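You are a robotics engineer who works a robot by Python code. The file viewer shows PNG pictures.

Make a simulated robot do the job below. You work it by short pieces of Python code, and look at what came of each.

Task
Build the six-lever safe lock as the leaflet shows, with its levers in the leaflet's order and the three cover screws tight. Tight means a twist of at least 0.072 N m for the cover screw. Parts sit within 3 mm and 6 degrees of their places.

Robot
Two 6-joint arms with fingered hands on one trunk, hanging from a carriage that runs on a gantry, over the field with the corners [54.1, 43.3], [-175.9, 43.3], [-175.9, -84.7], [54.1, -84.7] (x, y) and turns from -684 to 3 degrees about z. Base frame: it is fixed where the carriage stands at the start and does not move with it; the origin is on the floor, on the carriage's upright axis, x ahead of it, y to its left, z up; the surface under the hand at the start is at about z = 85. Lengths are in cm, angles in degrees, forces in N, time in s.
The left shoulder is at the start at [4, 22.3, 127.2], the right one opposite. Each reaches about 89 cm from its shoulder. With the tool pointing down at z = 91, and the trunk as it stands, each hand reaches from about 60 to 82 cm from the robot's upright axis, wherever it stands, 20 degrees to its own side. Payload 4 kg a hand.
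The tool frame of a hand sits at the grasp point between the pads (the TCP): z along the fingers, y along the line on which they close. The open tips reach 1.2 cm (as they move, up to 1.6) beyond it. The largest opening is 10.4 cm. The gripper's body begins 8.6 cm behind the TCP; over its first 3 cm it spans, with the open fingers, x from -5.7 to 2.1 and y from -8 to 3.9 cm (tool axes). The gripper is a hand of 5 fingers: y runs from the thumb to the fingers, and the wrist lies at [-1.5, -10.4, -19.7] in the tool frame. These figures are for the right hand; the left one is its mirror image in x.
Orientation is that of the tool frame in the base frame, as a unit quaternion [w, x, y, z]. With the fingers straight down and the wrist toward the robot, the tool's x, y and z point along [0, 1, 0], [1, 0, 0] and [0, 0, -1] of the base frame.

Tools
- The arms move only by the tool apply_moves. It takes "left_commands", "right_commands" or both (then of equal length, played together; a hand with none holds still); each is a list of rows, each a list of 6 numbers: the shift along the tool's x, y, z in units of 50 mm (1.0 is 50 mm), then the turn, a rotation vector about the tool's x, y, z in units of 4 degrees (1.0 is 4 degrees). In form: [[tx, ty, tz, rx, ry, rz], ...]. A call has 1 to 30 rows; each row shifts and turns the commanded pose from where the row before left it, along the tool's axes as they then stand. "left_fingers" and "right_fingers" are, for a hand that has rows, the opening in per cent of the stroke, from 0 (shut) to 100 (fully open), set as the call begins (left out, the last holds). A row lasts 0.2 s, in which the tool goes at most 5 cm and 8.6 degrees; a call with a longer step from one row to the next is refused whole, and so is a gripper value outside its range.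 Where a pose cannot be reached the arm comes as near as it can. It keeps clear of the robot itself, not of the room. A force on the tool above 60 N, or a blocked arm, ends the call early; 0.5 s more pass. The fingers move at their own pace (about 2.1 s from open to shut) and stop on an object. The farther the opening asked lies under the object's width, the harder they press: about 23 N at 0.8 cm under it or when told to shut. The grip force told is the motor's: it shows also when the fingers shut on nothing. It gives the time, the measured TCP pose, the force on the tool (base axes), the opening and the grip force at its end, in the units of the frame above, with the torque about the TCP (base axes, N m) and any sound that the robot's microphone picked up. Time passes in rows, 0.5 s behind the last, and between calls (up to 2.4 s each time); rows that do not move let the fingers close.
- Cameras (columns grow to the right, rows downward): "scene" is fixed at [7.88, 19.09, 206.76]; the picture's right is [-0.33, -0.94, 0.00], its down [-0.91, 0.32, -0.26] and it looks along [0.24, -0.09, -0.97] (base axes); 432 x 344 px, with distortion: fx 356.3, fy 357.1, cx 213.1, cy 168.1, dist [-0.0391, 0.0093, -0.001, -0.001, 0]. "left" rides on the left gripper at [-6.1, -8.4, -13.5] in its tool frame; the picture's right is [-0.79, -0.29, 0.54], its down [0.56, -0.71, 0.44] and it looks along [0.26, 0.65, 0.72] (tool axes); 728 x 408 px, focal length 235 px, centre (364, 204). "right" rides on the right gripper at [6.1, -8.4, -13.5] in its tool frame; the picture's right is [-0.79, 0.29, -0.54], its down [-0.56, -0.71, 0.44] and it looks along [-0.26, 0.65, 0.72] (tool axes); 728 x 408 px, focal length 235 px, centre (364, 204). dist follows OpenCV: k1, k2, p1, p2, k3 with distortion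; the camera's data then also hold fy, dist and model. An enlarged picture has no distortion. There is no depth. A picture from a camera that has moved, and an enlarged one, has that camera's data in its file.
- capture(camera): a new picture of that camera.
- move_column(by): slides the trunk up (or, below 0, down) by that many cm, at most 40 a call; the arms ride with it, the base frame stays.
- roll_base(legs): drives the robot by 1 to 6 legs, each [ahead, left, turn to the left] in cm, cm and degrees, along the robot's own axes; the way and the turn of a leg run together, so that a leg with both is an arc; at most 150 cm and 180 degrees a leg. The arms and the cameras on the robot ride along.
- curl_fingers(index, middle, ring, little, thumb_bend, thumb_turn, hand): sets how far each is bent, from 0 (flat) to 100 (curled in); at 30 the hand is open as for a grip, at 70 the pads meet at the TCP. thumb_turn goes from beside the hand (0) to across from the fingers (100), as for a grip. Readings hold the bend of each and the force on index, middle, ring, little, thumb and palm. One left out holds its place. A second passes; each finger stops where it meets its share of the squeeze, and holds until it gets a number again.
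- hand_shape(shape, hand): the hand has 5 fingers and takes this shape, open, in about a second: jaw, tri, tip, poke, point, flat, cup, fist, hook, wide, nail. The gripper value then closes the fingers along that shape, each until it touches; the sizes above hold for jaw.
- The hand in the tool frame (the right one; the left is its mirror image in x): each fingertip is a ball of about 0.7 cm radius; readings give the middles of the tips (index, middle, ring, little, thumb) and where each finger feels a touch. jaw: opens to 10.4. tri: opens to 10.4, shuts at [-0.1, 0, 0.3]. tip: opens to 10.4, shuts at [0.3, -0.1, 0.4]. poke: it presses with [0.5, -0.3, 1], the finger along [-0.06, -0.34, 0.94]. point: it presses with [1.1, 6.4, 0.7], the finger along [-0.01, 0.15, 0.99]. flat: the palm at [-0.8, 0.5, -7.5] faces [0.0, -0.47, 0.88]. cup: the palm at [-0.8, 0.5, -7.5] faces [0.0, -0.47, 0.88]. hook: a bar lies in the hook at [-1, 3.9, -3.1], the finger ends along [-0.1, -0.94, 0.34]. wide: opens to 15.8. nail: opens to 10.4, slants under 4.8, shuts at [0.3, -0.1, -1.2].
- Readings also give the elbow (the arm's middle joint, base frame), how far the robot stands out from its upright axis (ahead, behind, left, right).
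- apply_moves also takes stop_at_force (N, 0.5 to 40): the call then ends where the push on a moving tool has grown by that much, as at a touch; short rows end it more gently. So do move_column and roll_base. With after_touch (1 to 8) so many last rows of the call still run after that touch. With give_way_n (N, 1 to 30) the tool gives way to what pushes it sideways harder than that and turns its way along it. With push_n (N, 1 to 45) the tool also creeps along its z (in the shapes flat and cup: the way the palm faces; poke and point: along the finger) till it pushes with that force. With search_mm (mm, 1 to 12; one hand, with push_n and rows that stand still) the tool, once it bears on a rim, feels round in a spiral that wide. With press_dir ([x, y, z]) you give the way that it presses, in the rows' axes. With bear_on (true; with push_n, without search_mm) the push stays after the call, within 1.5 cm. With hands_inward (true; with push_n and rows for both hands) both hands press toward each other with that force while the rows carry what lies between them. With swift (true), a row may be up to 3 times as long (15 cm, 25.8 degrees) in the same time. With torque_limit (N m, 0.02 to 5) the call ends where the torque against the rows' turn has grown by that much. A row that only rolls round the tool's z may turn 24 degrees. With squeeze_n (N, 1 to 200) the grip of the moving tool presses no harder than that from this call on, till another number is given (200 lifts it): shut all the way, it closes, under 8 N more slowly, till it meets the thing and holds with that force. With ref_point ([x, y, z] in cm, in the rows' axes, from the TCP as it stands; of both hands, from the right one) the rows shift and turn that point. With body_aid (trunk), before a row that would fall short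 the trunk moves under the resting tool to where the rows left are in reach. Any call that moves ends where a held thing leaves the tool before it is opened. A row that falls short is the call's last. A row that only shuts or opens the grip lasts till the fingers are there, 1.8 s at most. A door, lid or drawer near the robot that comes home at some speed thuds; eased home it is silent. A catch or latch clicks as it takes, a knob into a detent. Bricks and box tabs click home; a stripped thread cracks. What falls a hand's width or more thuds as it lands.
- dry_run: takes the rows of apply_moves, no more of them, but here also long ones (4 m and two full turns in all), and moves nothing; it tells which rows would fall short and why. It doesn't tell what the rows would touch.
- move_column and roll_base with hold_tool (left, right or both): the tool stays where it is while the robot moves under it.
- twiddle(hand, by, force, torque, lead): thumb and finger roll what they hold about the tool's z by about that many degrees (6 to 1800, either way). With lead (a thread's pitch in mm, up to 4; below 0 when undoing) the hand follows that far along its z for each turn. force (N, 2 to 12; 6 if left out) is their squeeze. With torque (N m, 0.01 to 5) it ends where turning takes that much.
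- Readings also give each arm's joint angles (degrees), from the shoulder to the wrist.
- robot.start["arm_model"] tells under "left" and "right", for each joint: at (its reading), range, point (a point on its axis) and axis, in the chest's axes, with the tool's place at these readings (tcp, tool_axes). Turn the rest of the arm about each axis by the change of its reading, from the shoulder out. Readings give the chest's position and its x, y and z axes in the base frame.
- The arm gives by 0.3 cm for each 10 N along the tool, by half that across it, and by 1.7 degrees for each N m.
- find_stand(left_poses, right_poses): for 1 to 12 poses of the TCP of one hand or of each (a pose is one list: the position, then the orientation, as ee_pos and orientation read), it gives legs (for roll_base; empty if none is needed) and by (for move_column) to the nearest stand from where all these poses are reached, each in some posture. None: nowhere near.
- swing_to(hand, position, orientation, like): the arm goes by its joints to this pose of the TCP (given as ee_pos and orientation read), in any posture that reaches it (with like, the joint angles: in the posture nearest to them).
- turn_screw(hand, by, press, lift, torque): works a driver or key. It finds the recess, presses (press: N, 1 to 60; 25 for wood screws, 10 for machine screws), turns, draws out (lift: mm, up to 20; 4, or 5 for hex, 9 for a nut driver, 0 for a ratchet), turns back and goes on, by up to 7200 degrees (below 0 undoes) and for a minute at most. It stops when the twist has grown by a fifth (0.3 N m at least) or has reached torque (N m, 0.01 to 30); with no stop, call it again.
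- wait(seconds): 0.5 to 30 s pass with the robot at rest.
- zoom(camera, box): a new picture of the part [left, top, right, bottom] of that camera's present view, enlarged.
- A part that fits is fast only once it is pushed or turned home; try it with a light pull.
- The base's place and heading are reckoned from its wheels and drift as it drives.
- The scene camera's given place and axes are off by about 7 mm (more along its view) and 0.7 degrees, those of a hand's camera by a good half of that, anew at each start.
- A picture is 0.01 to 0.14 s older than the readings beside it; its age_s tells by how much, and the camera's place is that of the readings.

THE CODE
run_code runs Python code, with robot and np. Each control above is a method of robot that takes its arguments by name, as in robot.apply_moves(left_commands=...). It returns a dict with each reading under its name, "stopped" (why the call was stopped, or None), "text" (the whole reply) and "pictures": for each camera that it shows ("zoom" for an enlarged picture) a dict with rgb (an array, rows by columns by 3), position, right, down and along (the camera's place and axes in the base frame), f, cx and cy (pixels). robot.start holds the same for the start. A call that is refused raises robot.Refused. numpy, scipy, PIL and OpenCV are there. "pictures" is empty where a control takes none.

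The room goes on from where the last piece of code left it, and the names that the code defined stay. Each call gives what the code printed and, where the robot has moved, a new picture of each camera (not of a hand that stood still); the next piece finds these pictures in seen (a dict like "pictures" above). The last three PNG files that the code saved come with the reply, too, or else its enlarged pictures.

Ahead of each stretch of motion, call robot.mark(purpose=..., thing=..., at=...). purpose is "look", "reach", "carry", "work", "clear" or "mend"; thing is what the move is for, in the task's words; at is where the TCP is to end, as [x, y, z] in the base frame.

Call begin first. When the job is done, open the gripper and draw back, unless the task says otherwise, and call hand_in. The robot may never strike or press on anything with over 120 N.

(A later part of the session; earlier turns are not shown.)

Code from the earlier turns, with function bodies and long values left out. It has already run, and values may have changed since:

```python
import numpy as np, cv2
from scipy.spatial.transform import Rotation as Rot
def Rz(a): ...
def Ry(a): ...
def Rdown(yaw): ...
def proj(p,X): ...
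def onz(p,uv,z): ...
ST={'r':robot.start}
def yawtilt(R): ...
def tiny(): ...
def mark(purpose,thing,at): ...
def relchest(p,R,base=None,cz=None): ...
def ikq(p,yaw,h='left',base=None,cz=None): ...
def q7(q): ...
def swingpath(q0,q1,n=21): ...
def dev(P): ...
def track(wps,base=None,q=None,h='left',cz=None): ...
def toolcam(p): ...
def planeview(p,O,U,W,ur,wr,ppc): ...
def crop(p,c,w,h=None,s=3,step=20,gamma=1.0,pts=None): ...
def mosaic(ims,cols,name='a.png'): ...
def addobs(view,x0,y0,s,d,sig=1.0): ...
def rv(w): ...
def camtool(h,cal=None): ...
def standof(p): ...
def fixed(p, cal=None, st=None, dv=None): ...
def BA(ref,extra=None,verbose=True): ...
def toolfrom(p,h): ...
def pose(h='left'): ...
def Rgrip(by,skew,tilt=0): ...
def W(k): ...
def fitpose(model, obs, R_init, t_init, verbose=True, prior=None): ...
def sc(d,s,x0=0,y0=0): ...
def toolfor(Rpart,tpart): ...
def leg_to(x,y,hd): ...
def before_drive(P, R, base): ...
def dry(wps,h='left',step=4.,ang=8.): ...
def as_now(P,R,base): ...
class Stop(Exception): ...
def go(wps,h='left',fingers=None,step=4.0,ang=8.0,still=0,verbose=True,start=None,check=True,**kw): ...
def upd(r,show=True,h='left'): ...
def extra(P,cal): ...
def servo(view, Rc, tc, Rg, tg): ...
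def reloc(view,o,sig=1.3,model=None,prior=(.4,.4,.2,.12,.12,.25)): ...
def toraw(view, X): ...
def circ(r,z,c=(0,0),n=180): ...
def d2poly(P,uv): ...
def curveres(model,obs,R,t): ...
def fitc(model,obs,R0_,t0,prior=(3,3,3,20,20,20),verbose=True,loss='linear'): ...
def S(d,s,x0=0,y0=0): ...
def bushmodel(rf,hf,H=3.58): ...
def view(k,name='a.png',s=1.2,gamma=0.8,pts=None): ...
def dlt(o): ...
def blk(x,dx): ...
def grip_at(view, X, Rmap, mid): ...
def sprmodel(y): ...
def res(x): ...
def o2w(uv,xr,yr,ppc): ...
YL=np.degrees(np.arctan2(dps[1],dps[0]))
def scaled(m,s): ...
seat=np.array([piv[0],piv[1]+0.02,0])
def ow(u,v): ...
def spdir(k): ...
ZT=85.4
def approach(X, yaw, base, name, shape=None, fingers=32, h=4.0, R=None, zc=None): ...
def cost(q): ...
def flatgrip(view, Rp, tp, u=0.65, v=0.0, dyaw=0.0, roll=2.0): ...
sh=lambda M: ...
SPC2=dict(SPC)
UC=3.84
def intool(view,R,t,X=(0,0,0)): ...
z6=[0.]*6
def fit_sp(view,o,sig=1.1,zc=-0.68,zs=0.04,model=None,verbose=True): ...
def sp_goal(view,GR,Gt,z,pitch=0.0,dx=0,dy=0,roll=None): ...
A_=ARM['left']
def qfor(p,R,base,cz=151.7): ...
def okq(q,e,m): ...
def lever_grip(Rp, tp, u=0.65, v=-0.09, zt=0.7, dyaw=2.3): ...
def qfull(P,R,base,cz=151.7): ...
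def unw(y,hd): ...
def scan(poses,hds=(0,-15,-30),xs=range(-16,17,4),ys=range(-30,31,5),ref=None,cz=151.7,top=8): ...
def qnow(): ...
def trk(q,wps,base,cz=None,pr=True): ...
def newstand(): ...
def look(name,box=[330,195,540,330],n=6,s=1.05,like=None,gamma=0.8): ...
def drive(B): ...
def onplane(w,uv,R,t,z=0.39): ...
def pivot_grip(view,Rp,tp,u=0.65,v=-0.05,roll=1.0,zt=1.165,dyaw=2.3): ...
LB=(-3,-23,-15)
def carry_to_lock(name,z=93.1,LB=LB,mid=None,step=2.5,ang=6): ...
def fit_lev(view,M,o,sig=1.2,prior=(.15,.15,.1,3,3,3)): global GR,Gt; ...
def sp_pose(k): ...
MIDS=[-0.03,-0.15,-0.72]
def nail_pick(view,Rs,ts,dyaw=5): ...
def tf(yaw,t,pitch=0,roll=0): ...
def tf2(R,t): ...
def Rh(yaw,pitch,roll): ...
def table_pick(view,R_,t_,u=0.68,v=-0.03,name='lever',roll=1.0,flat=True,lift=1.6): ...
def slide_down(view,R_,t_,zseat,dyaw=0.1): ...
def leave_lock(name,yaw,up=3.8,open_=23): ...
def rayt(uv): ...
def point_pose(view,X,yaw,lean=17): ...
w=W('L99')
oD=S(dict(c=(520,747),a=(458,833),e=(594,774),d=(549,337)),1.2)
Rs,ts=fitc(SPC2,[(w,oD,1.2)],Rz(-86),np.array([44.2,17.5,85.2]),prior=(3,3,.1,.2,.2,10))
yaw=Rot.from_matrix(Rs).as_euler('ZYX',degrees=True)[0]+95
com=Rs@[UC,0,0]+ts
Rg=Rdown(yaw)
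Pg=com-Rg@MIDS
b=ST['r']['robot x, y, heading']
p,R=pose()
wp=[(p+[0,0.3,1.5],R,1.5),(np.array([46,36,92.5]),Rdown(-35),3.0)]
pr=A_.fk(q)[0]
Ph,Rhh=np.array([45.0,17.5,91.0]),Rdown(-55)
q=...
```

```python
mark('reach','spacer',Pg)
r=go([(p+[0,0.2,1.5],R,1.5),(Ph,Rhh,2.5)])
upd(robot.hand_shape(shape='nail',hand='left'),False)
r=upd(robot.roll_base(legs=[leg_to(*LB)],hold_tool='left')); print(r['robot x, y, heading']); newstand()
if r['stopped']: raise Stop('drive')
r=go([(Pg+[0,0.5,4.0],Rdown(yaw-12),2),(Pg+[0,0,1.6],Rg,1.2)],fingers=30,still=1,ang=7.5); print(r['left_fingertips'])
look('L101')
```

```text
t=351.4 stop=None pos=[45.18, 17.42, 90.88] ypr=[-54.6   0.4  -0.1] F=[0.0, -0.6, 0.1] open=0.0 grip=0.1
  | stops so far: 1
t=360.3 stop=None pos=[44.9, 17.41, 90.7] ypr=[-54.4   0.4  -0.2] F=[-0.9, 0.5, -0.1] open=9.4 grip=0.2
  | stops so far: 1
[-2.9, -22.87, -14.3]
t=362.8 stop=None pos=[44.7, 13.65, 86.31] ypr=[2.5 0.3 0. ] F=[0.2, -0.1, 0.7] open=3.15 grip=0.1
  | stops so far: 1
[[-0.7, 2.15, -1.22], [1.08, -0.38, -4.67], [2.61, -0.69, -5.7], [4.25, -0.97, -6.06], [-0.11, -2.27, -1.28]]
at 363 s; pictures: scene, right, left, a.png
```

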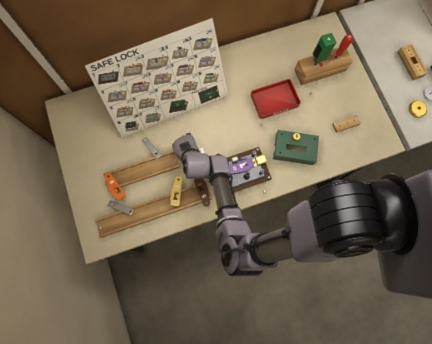

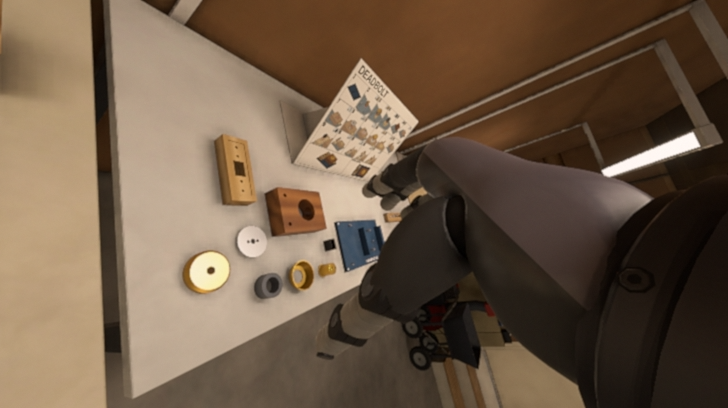

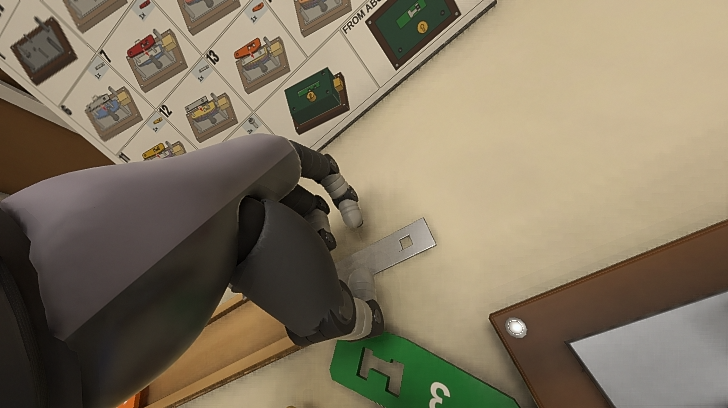

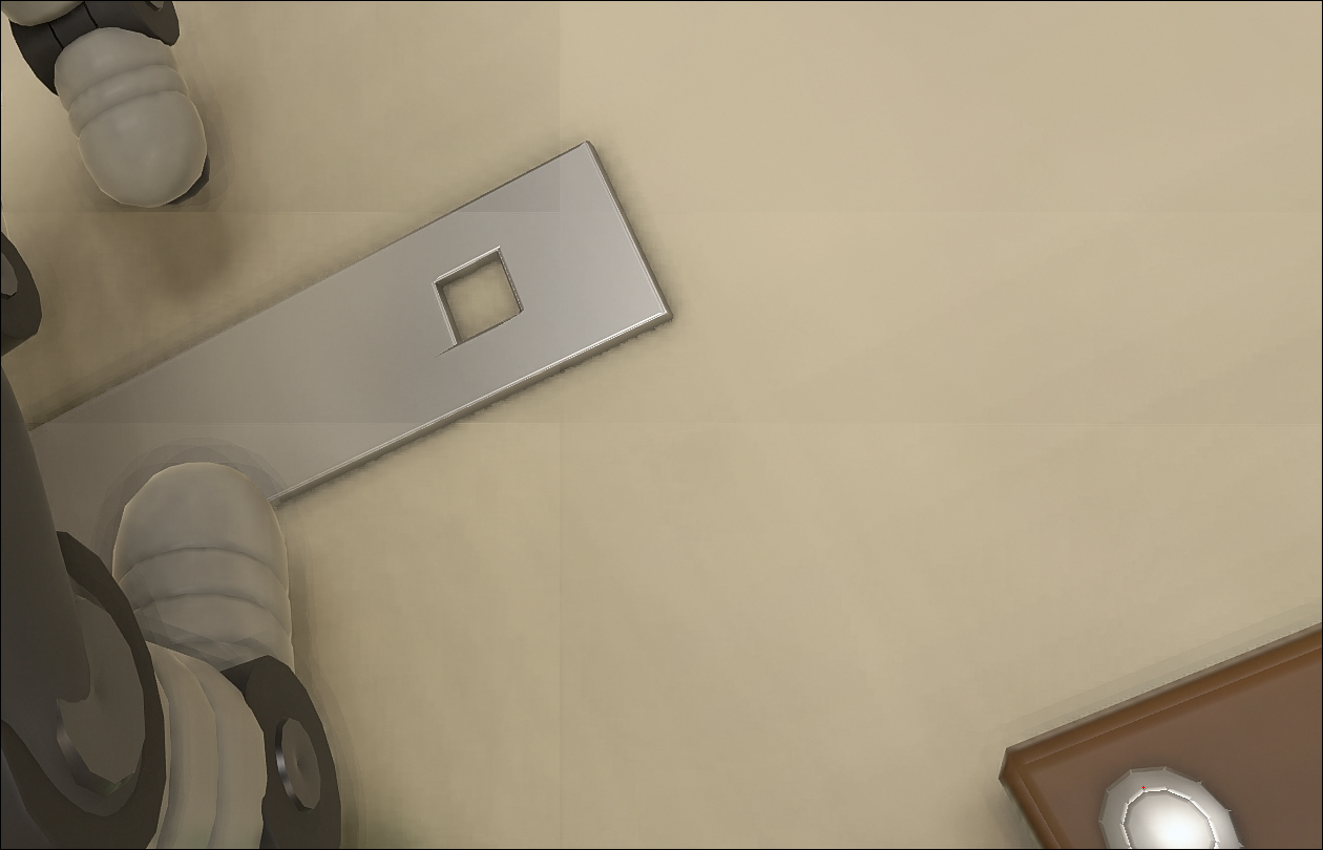

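```python
o=S(dict(b=(588,141),d=(668,314),q1=(433,282),q2=(499,246),q3=(524,309),q4=(457,345),near=[(300,484),(500,390)],far=[(100,394),(400,240)]),1.05)
Rs,ts=fitc(SPC2,[(W('L101'),o,1.3)],Rs,ts,prior=(2,2,.15,.15,.15,10))
print(intool('L101',Rs,ts,[UC,0,0])[0])
MIDS=[-0.08,-0.15,-0.72]
try: nail_pick('L101',Rs,ts)
finally: look('L102')
```

```text
t [44.978 17.553 85.137] ypr [-92.907  -0.057  -0.031] rms 1.10 max 2.1 sd [0.04 0.01 0.06 0.15 0.15 0.17]
[-0.023  0.051  1.204]
Pg [44.93  13.804 84.421]
t=364.6 stop=stopped in row 7 (left hand): the force on the tool changed by as much as was asked; the commanded pose now lies on the row's line, as far along as the tool got pos=[45.19, 13.79, 84.51] ypr=[ 2.1 -0.1 -0.2] F=[-0.3, 0.5, -0.3] open=3.15 grip=0.0
  | stops so far: 1
  | stopped in row 7 (left hand): the force on the tool changed by as much as was asked; the commanded pose now lies on the row's line, as far along as the tool got
[0.1, 0.2, 0.0, 0.0, 0.3, 0.0]
t=367.2 stop=None pos=[45.16, 13.79, 84.51] ypr=[ 2.1 -0.1 -0.2] F=[-0.13, -0.19, 3.57] open=1.57 grip=4.7
  | left_touch: [[-0.51, 0.74, -0.63], -, -, -, [0.08, -1.21, -0.63]]
  | stops so far: 1
[[-0.7, 1.18, -1.18], [1.01, -0.37, -5.45], [2.67, -0.67, -6.28], [4.24, -0.9, -6.77], [0.01, -1.94, -1.28]] [5.2, 0.0, 0.1, 0.0, 6.2, 0.0]
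t=368.3 stop=None pos=[45.1, 13.81, 86.75] ypr=[ 2.1 -0.1 -0.2] F=[0.2, -0.6, -0.4] open=1.5 grip=4.9
  | left_touch: [[-0.31, 0.88, -0.5], -, -, -, [0.39, -1.3, -0.6]]
  | stops so far: 1
[[-0.73, 1.38, -1.16], [1.01, -0.35, -5.7], [2.62, -0.59, -6.42], [4.24, -0.9, -6.94], [-0.11, -1.79, -1.32]] [3.8, 0.0, 0.0, 0.0, 3.7, 0.0]
at 368 s; pictures: scene, left, a.png
```

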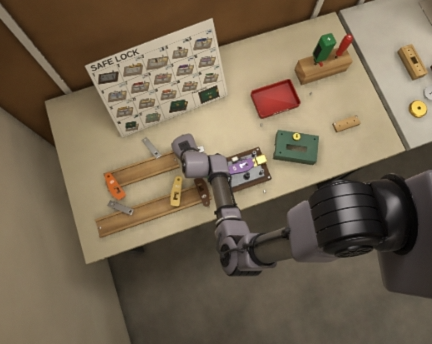

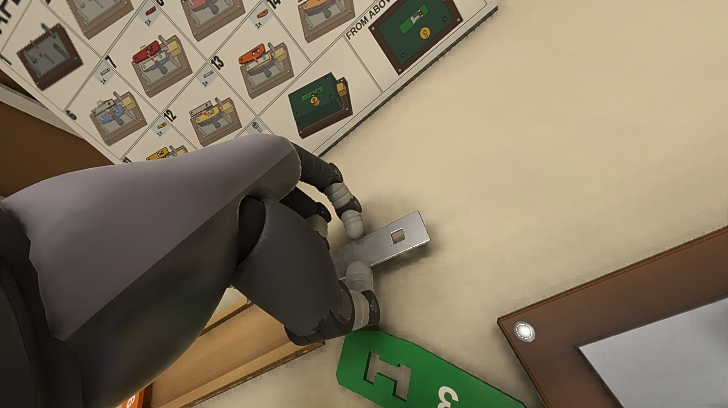

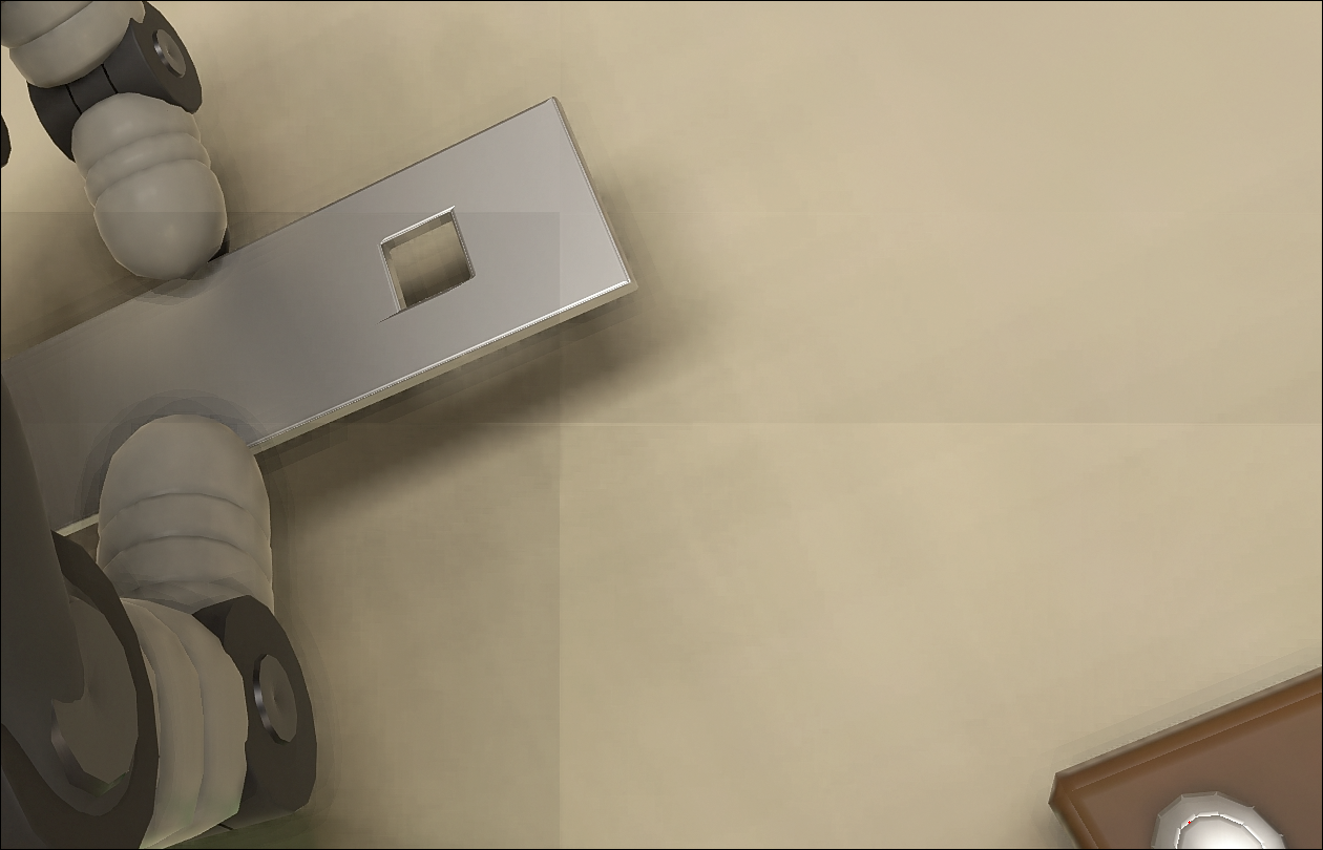

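```python
o=S(dict(b=(555,96),d=(632,281),q1=(379,243),q2=(455,206),q3=(476,276),q4=(400,312),near=[(300,426),(500,339)],far=[(100,316),(400,171)]),1.05)
GR,Gt=fit_sp('L102',o,zs=0.06)
def glide(ctrl,R1,n,p0=None,Ra=None,rot=(0.0,1.0),via=None):
    # Bezier path with eased timing; one waypoint per row
    if p0 is None: p0,Ra=pose()
    from math import comb
    C=[p0]+[np.array(c,float) for c in ctrl]; m=len(C)-1; v=Rot.from_matrix(Ra.T@R1).as_rotvec(); out=[]
    for i in range(1,n+1):
        x=i/n; s=0.25*x+0.75*(3*x*x-2*x**3)
        P=sum(comb(m,k)*s**k*(1-s)**(m-k)*C[k] for k in range(m+1))
        a=np.clip((x-rot[0])/(rot[1]-rot[0]),0,1); a=0.3*a+0.7*(3*a*a-2*a**3)
        out.append((P,Ra@Rot.from_rotvec(v*a).as_matrix(),5.0))
    return out
Rt=Rz(YL)@GR.T; Pt=np.array([seat[0],seat[1],93.0])-Rt@Gt
wp=glide([[44,12,93.5],[38,5,93.3],Pt],Rt,12); trk(qnow(),wp,ST['r']['robot x, y, heading'])
mark('carry','spacer',Pt)
r=go(wp,ang=8.5); print(r['left_finger forces'])
look('L103',box=[320,175,560,400],n=5,s=1.0)
```

```text
L102 com in tool [-0.13 -0.21 -0.67] ypr [-96.6   2.3  -2. ] rms 1.30
q [-31.   3. 106. -15. -40.  33.] margin 26 J2min 3 err 0.00 ymax 15 maxstep 4
t=371.0 stop=None pos=[33.85, 0.39, 92.46] ypr=[ 6.4 -1.6 -2.5] F=[-0.2, 0.5, -0.1] open=1.53 grip=4.7
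  | left_touch: [[-0.28, 0.9, -0.69], -, -, -, [0.38, -1.26, -0.57]]
  | stops so far: 1
[4.7, 0.0, 0.0, 0.0, 4.8, 0.0]
at 371 s; pictures: scene, left, a.png
```

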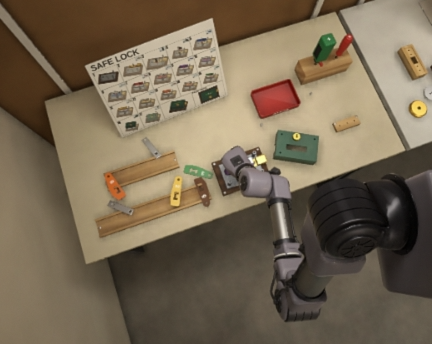

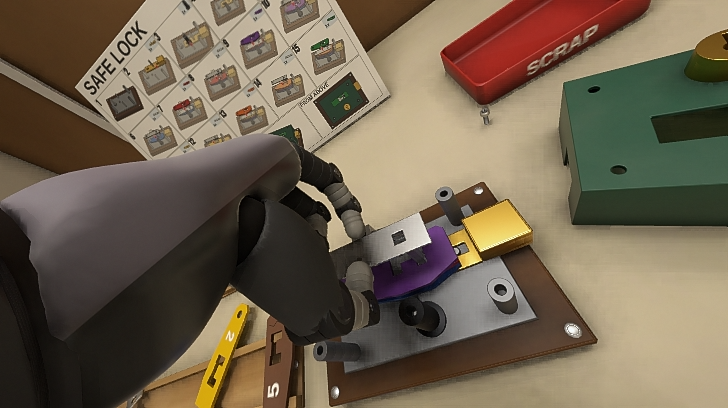

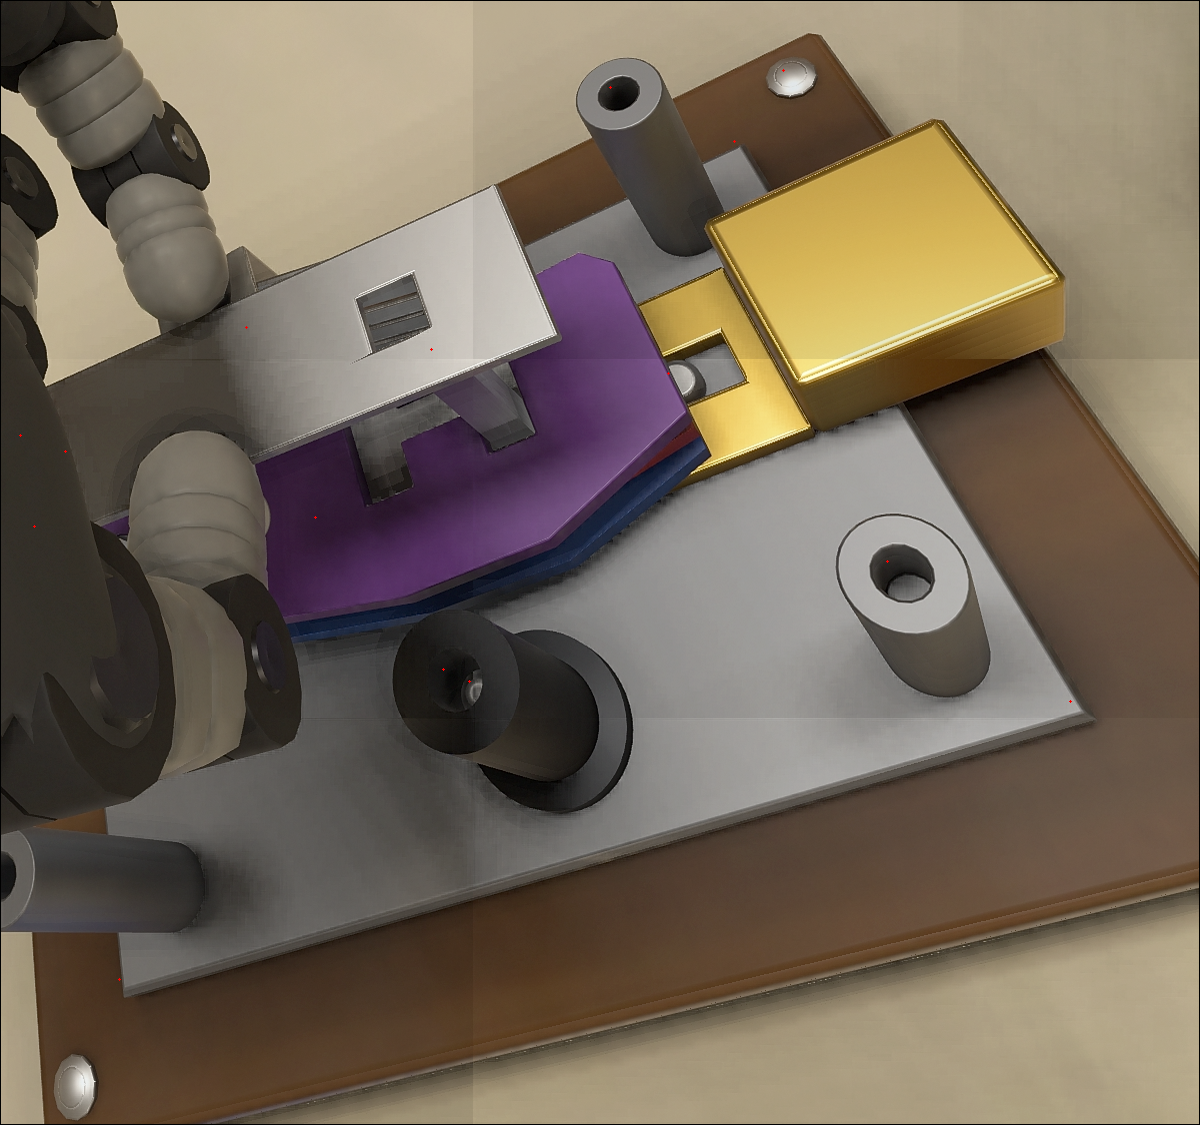

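```python
reloc('L103',dict(bushtop=(456,682),PF=(619,93),PN=(902,573),cNL=(125,992),wNL=(75,1086),wFR=(791,77),cFR=(742,147),cNR=(1086,713)))
o=dict(b=(496,185),d=(557,333),q1=(355,296),q2=(415,270),q3=(432,326),q4=(371,353),near=[(280,446),(450,375)],far=[(280,280),(400,227)])
GR,Gt=fit_sp('L103',o,zs=0.05)
Pn,Rn=sp_goal('L103',GR,Gt,92.15,pitch=-0.3,roll=0); print(Pn-pose()[0],yawtilt(Rn))
r=go([(Pn,Rn,0.45)],ang=2.5,still=1)
look('L104',box=[320,175,560,400],n=5,s=1.0,like='L103')
```

```text
reloc L103 [ 0.15   0.068  0.041 -0.01  -0.003 -0.071] px [2.2 1.4 1.  1.6 2.5 1.6 0.5 1.2]
L103 com in tool [-0.11 -0.2  -0.67] ypr [-97.    4.8  -0.8] rms 1.02
now [33.88  4.15 93.42] [-90.7   2.7   1.2]
[-0.14  -0.051 -1.073] [ 7.139 -0.158 -5.168]
t=372.1 stop=None pos=[33.73, 0.31, 91.36] ypr=[ 7.7 -0.2 -5.5] F=[0.4, 0.3, -0.3] open=1.53 grip=5.1
  | left_touch: [[-0.27, 0.88, -0.62], -, -, -, [0.38, -1.28, -0.57]]
  | stops so far: 1
at 372 s; pictures: scene, left, a.png
```

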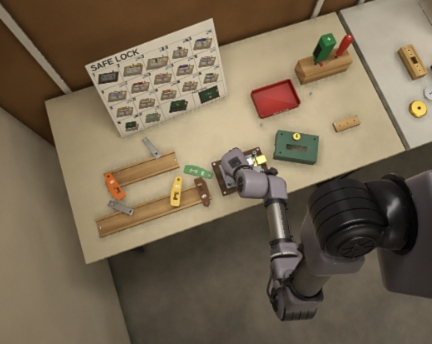

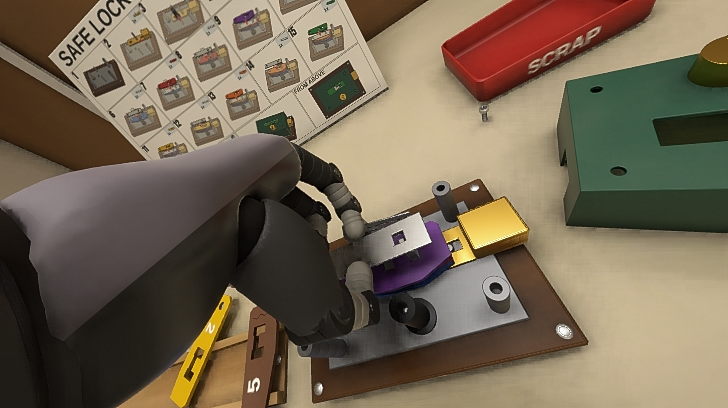

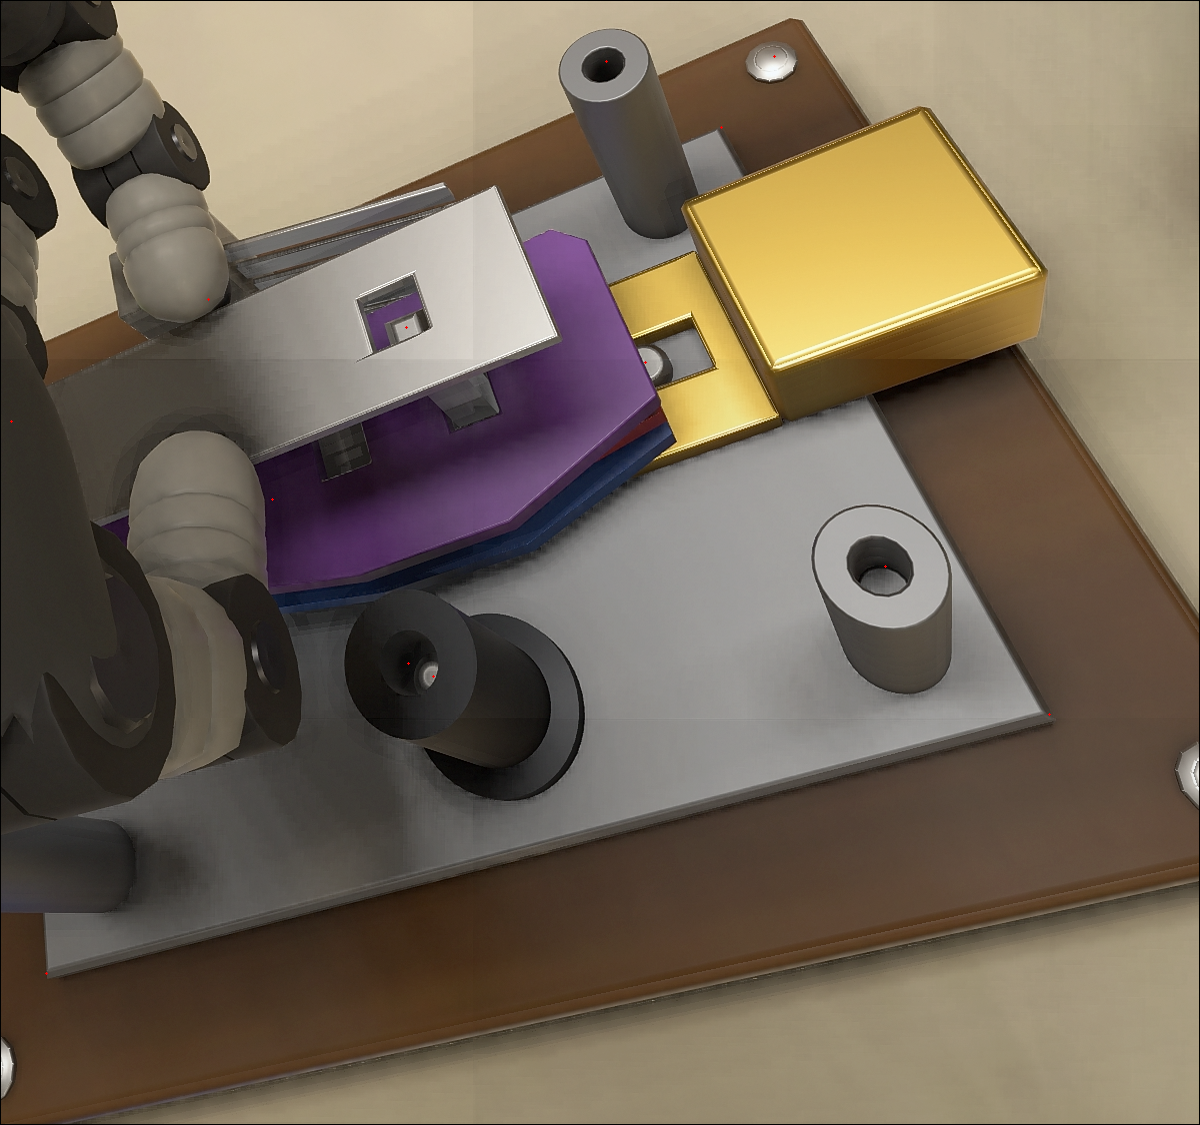

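```python
reloc('L104',dict(bushtop=(411,665),PF=(603,65),PN=(880,566),cNL=(48,973),wFR=(771,62),cFR=(719,131),cNR=(1046,713)))
o=dict(b=(496,186),d=(557,335),q1=(355,298),q2=(415,271),q3=(432,327),q4=(372,354),near=[(280,447),(450,377)],far=[(280,281),(400,228)])
GR,Gt=fit_sp('L104',o,zs=0.05); print('stump',onz(W('L104'),(405,329),91.78))
Pn,Rn=sp_goal('L104',GR,Gt,91.33,pitch=-0.3,dx=0.0,dy=0.0); print(Pn-pose()[0])
assert np.linalg.norm((Pn-pose()[0])[:2])<0.25
r=go([(Pn+[0,0,0.65],Rn,0.2),(Pn,Rn,0.25)],ang=1.0,stop_at_force=2.0)
print(r['left_finger forces'])
look('L105',box=[320,175,560,400],n=5,s=1.0,like='L104')
```

```text
reloc L104 [ 0.135  0.029  0.159 -0.025 -0.053 -0.215] px [2.2 1.4 1.1 1.3 1.6 0.3 1.1]
L104 com in tool [-0.11 -0.21 -0.66] ypr [-97.1   4.9  -0.5] rms 0.95
stump [[33.746 -2.594 91.78 ]]
now [33.69  4.13 92.1 ] [-89.6  -0.5   0.5]
[-0.006  0.012 -0.779]
t=373.2 stop=None pos=[33.79, 0.33, 90.67] ypr=[ 7.3 -0.2 -5.5] F=[0.7, -0.1, 0.6] open=1.54 grip=4.4
  | left_touch: [[-0.29, 1.07, -0.55], -, -, -, [0.35, -1.32, -0.59]]
  | stops so far: 1
[5.5, 0.1, 0.1, 0.0, 5.0, 0.0]
at 373 s; pictures: scene, left, a.png
```

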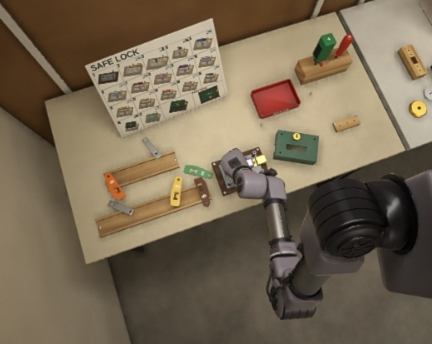

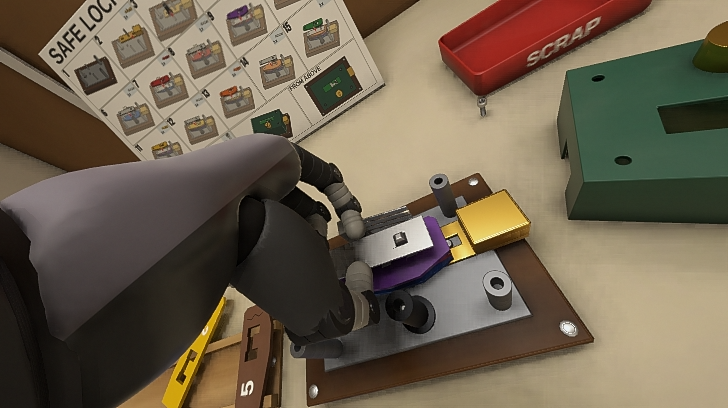

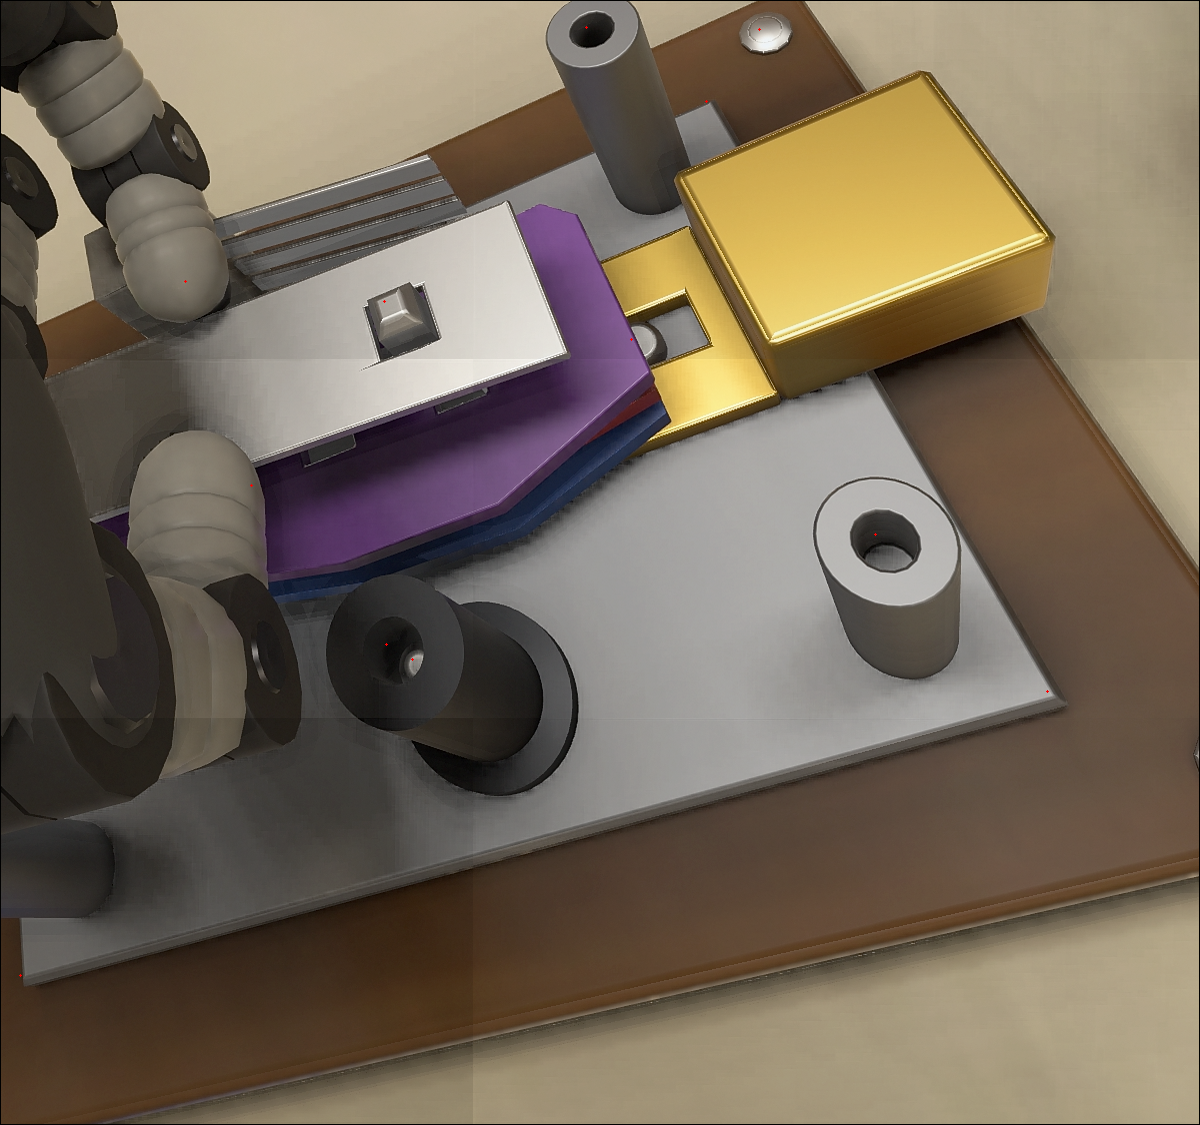

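```python
reloc('L105',dict(bushtop=(396,652),PF=(592,29),PN=(886,540),cNL=(24,981),wFR=(766,34),cFR=(712,102),cNR=(1059,696)))
o=dict(b=(509,201),d=(567,351),q1=(362,308),q2=(425,283),q3=(441,337),q4=(380,362),near=[(280,455),(450,390)],far=[(280,289),(400,243)])
GR,Gt=fit_sp('L105',o,zs=0.05); print('stump',onz(W('L105'),(395,304),91.78))
Pn,Rn=sp_goal('L105',GR,Gt,91.33,pitch=-0.3,dx=0.0,dy=0.0); print(Pn-pose()[0])
w=W('L105'); R_=w['tR']@GR; t_=w['tp']+w['tR']@Gt; print('sq',R_@[6.755,0,0]+t_)
crop(w,(330,340),560,340,s=2.3,step=20,gamma=0.9,pts=proj(w,np.array([SPC2[k] for k in ('b','d','q1','q2','q3','q4')])@R_.T+t_)).save('a.png')
```

```text
reloc L105 [ 0.215  0.09   0.169  0.    -0.014 -0.259] px [2.5 1.5 1.3 1.2 2.7 1.5 1.3]
L105 com in tool [-0.13 -0.27 -0.67] ypr [-97.8   8.2  -1.1] rms 1.23
stump [[33.71  -2.672 91.78 ]]
now [33.74  4.16 91.56] [-90.8   2.9  -0. ]
[ 0.021 -0.064 -0.023]
sq [33.65  -2.584 91.224]
at 373 s; pictures: a.png
```

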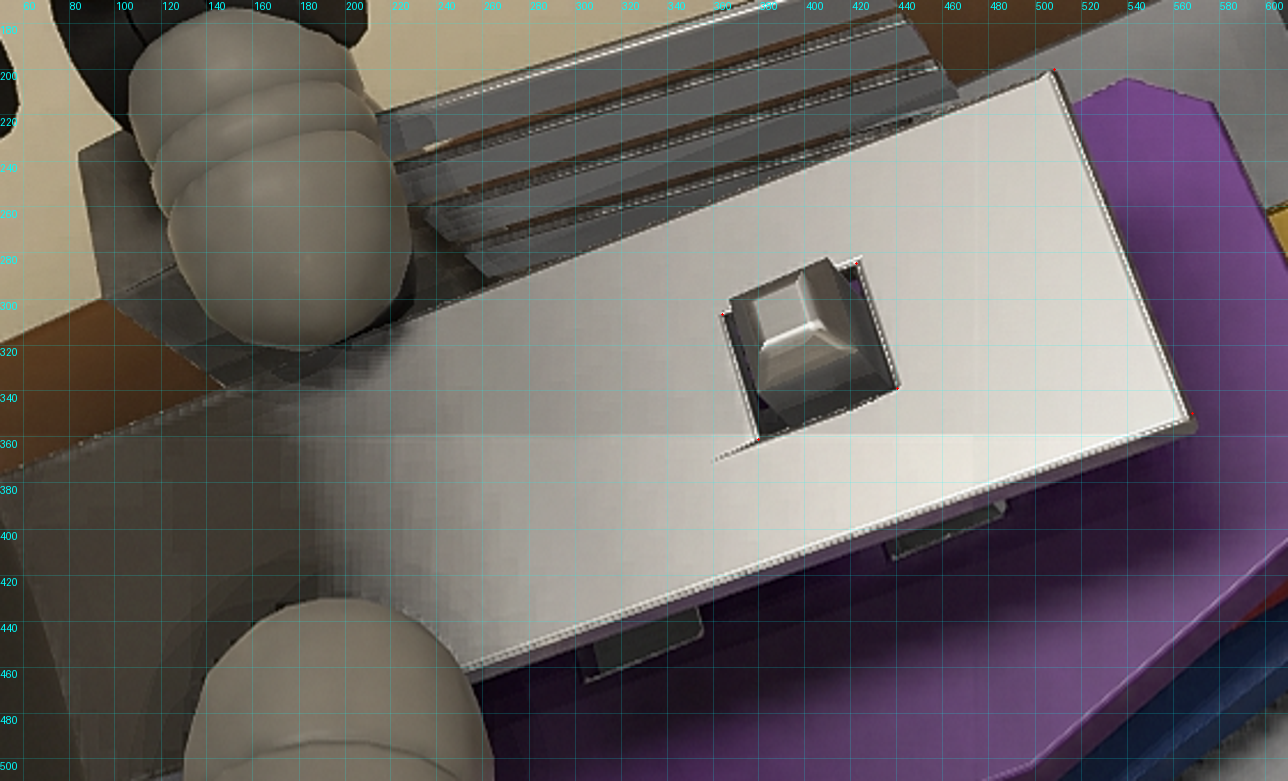

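```python
Pn,Rn=sp_goal('L105',GR,Gt,91.3,pitch=-0.5,dx=0.0,dy=-0.07); print(Pn-pose()[0])
r=go([(Pn,Rn,0.1)],ang=1.8,stop_at_force=2.0); print(r['left_finger forces'])
mark('clear','spacer',pose()[0]+[0,0,5])
r=upd(robot.apply_moves(left_commands=[z6]*2,left_fingers=22))
print(r['left_fingertips'],r['left_finger forces'])
look('L106',box=[320,175,560,400],n=5,s=1.0,like='L105')
```

```text
now [33.74  4.16 91.56] [-90.8   2.9  -0. ]
[ 0.021 -0.136 -0.04 ]
t=374.4 stop=stopped in row 2 (left hand): the force on the tool changed by as much as was asked; the commanded pose now lies on the row's line, as far along as the tool got pos=[33.77, 0.18, 90.55] ypr=[ 8.   0.1 -7.8] F=[-0.7, 0.3, -0.2] open=1.57 grip=4.8
  | left_touch: [[-0.28, 0.84, -0.58], -, -, -, [0.32, -1.32, -0.52]]
  | stops so far: 1
  | stopped in row 2 (left hand): the force on the tool changed by as much as was asked; the commanded pose now lies on the row's line, as far along as the tool got
[5.2, 0.0, 0.0, 0.0, 4.5, 0.0]
t=375.7 stop=None pos=[33.74, 0.18, 90.57] ypr=[ 8.   0.1 -7.8] F=[-0.49, -0.16, 0.71] open=2.34 grip=0.0
  | left_touch: [[-0.55, 2.02, -0.69], -, -, -, -]
  | stops so far: 1
[[-0.74, 1.65, -1.3], [0.95, -0.33, -5.72], [2.64, -0.55, -6.44], [4.29, -0.7, -6.98], [-0.02, -2.13, -1.24]] [1.8, 0.0, 0.0, 0.0, 0.1, 0.0]
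at 376 s; pictures: scene, left, a.png
```

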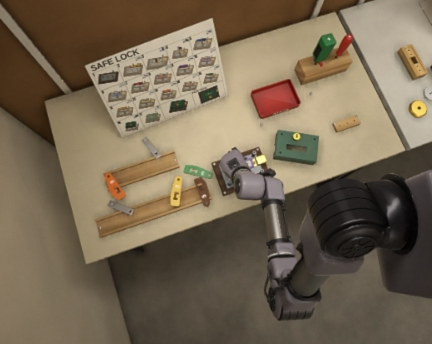

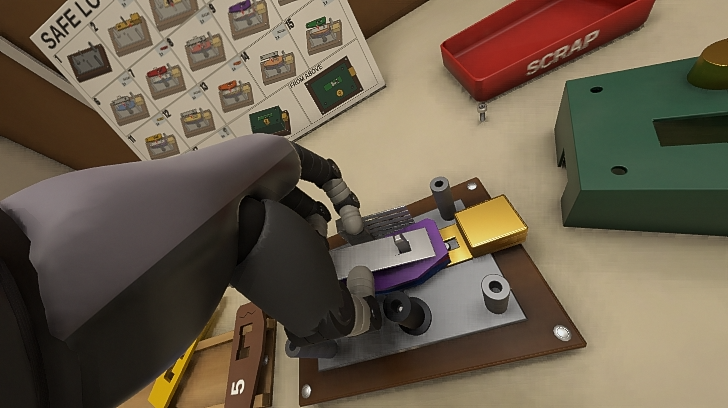

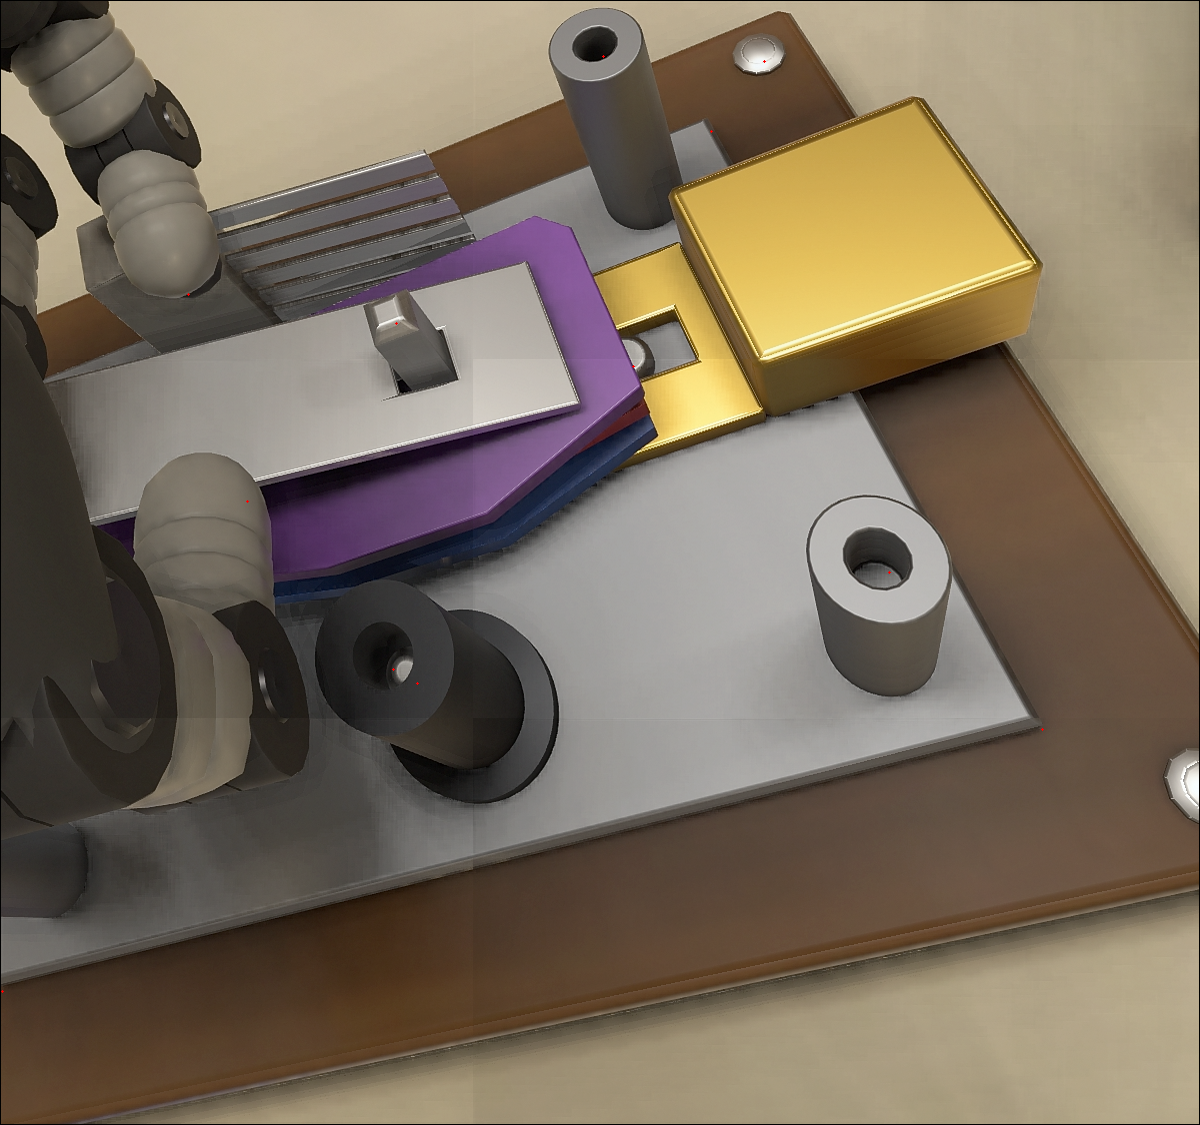

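```python
reloc('L106',dict(bushtop=(385,658),PF=(595,43),PN=(878,558),wFR=(759,54),cFR=(706,120),cNR=(1034,716)))
def press_pivot(view,zend=90.4):
    Pp,Rp=grip_at(view,[33.72,2.67,zend],Rdown(12),[-0.25,-0.1,-0.68]); mark('work','spacer',Pp)
    p,R=pose()
    r=go([(p+[0,0,0.6],R,0.6),(np.r_[Pp[0],1.3,91.6],Rdown(10)@Ry(-3),1.0),(np.r_[Pp[:2],91.25],Rp,0.7)],fingers=3,ang=3)
    r=go([(Pp+[0,0,0.8],Rp,0.4),(Pp,Rp,0.3)],stop_at_force=4); print(r['left_finger forces'])
press_pivot('L106')
look('L107',box=[320,175,560,400],n=5,s=1.0,like='L106')
```

```text
reloc L106 [ 0.095  0.056  0.031  0.082  0.03  -0.25 ] px [2.  1.7 1.3 2.1 1.7 0.9]
t=377.4 stop=None pos=[33.67, 2.95, 91.26] ypr=[11.9  0.2 -0.1] F=[-0.5, -1.1, 0.2] open=0.35 grip=0.1
  | stops so far: 1
t=378.7 stop=None pos=[33.65, 2.76, 89.6] ypr=[12.3  0.1  0.2] F=[0.2, 0.2, 0.4] open=0.31 grip=0.0
  | stops so far: 1
[0.1, 0.1, 0.1, 0.1, 0.0, 0.0]
at 379 s; pictures: scene, left, a.png
```

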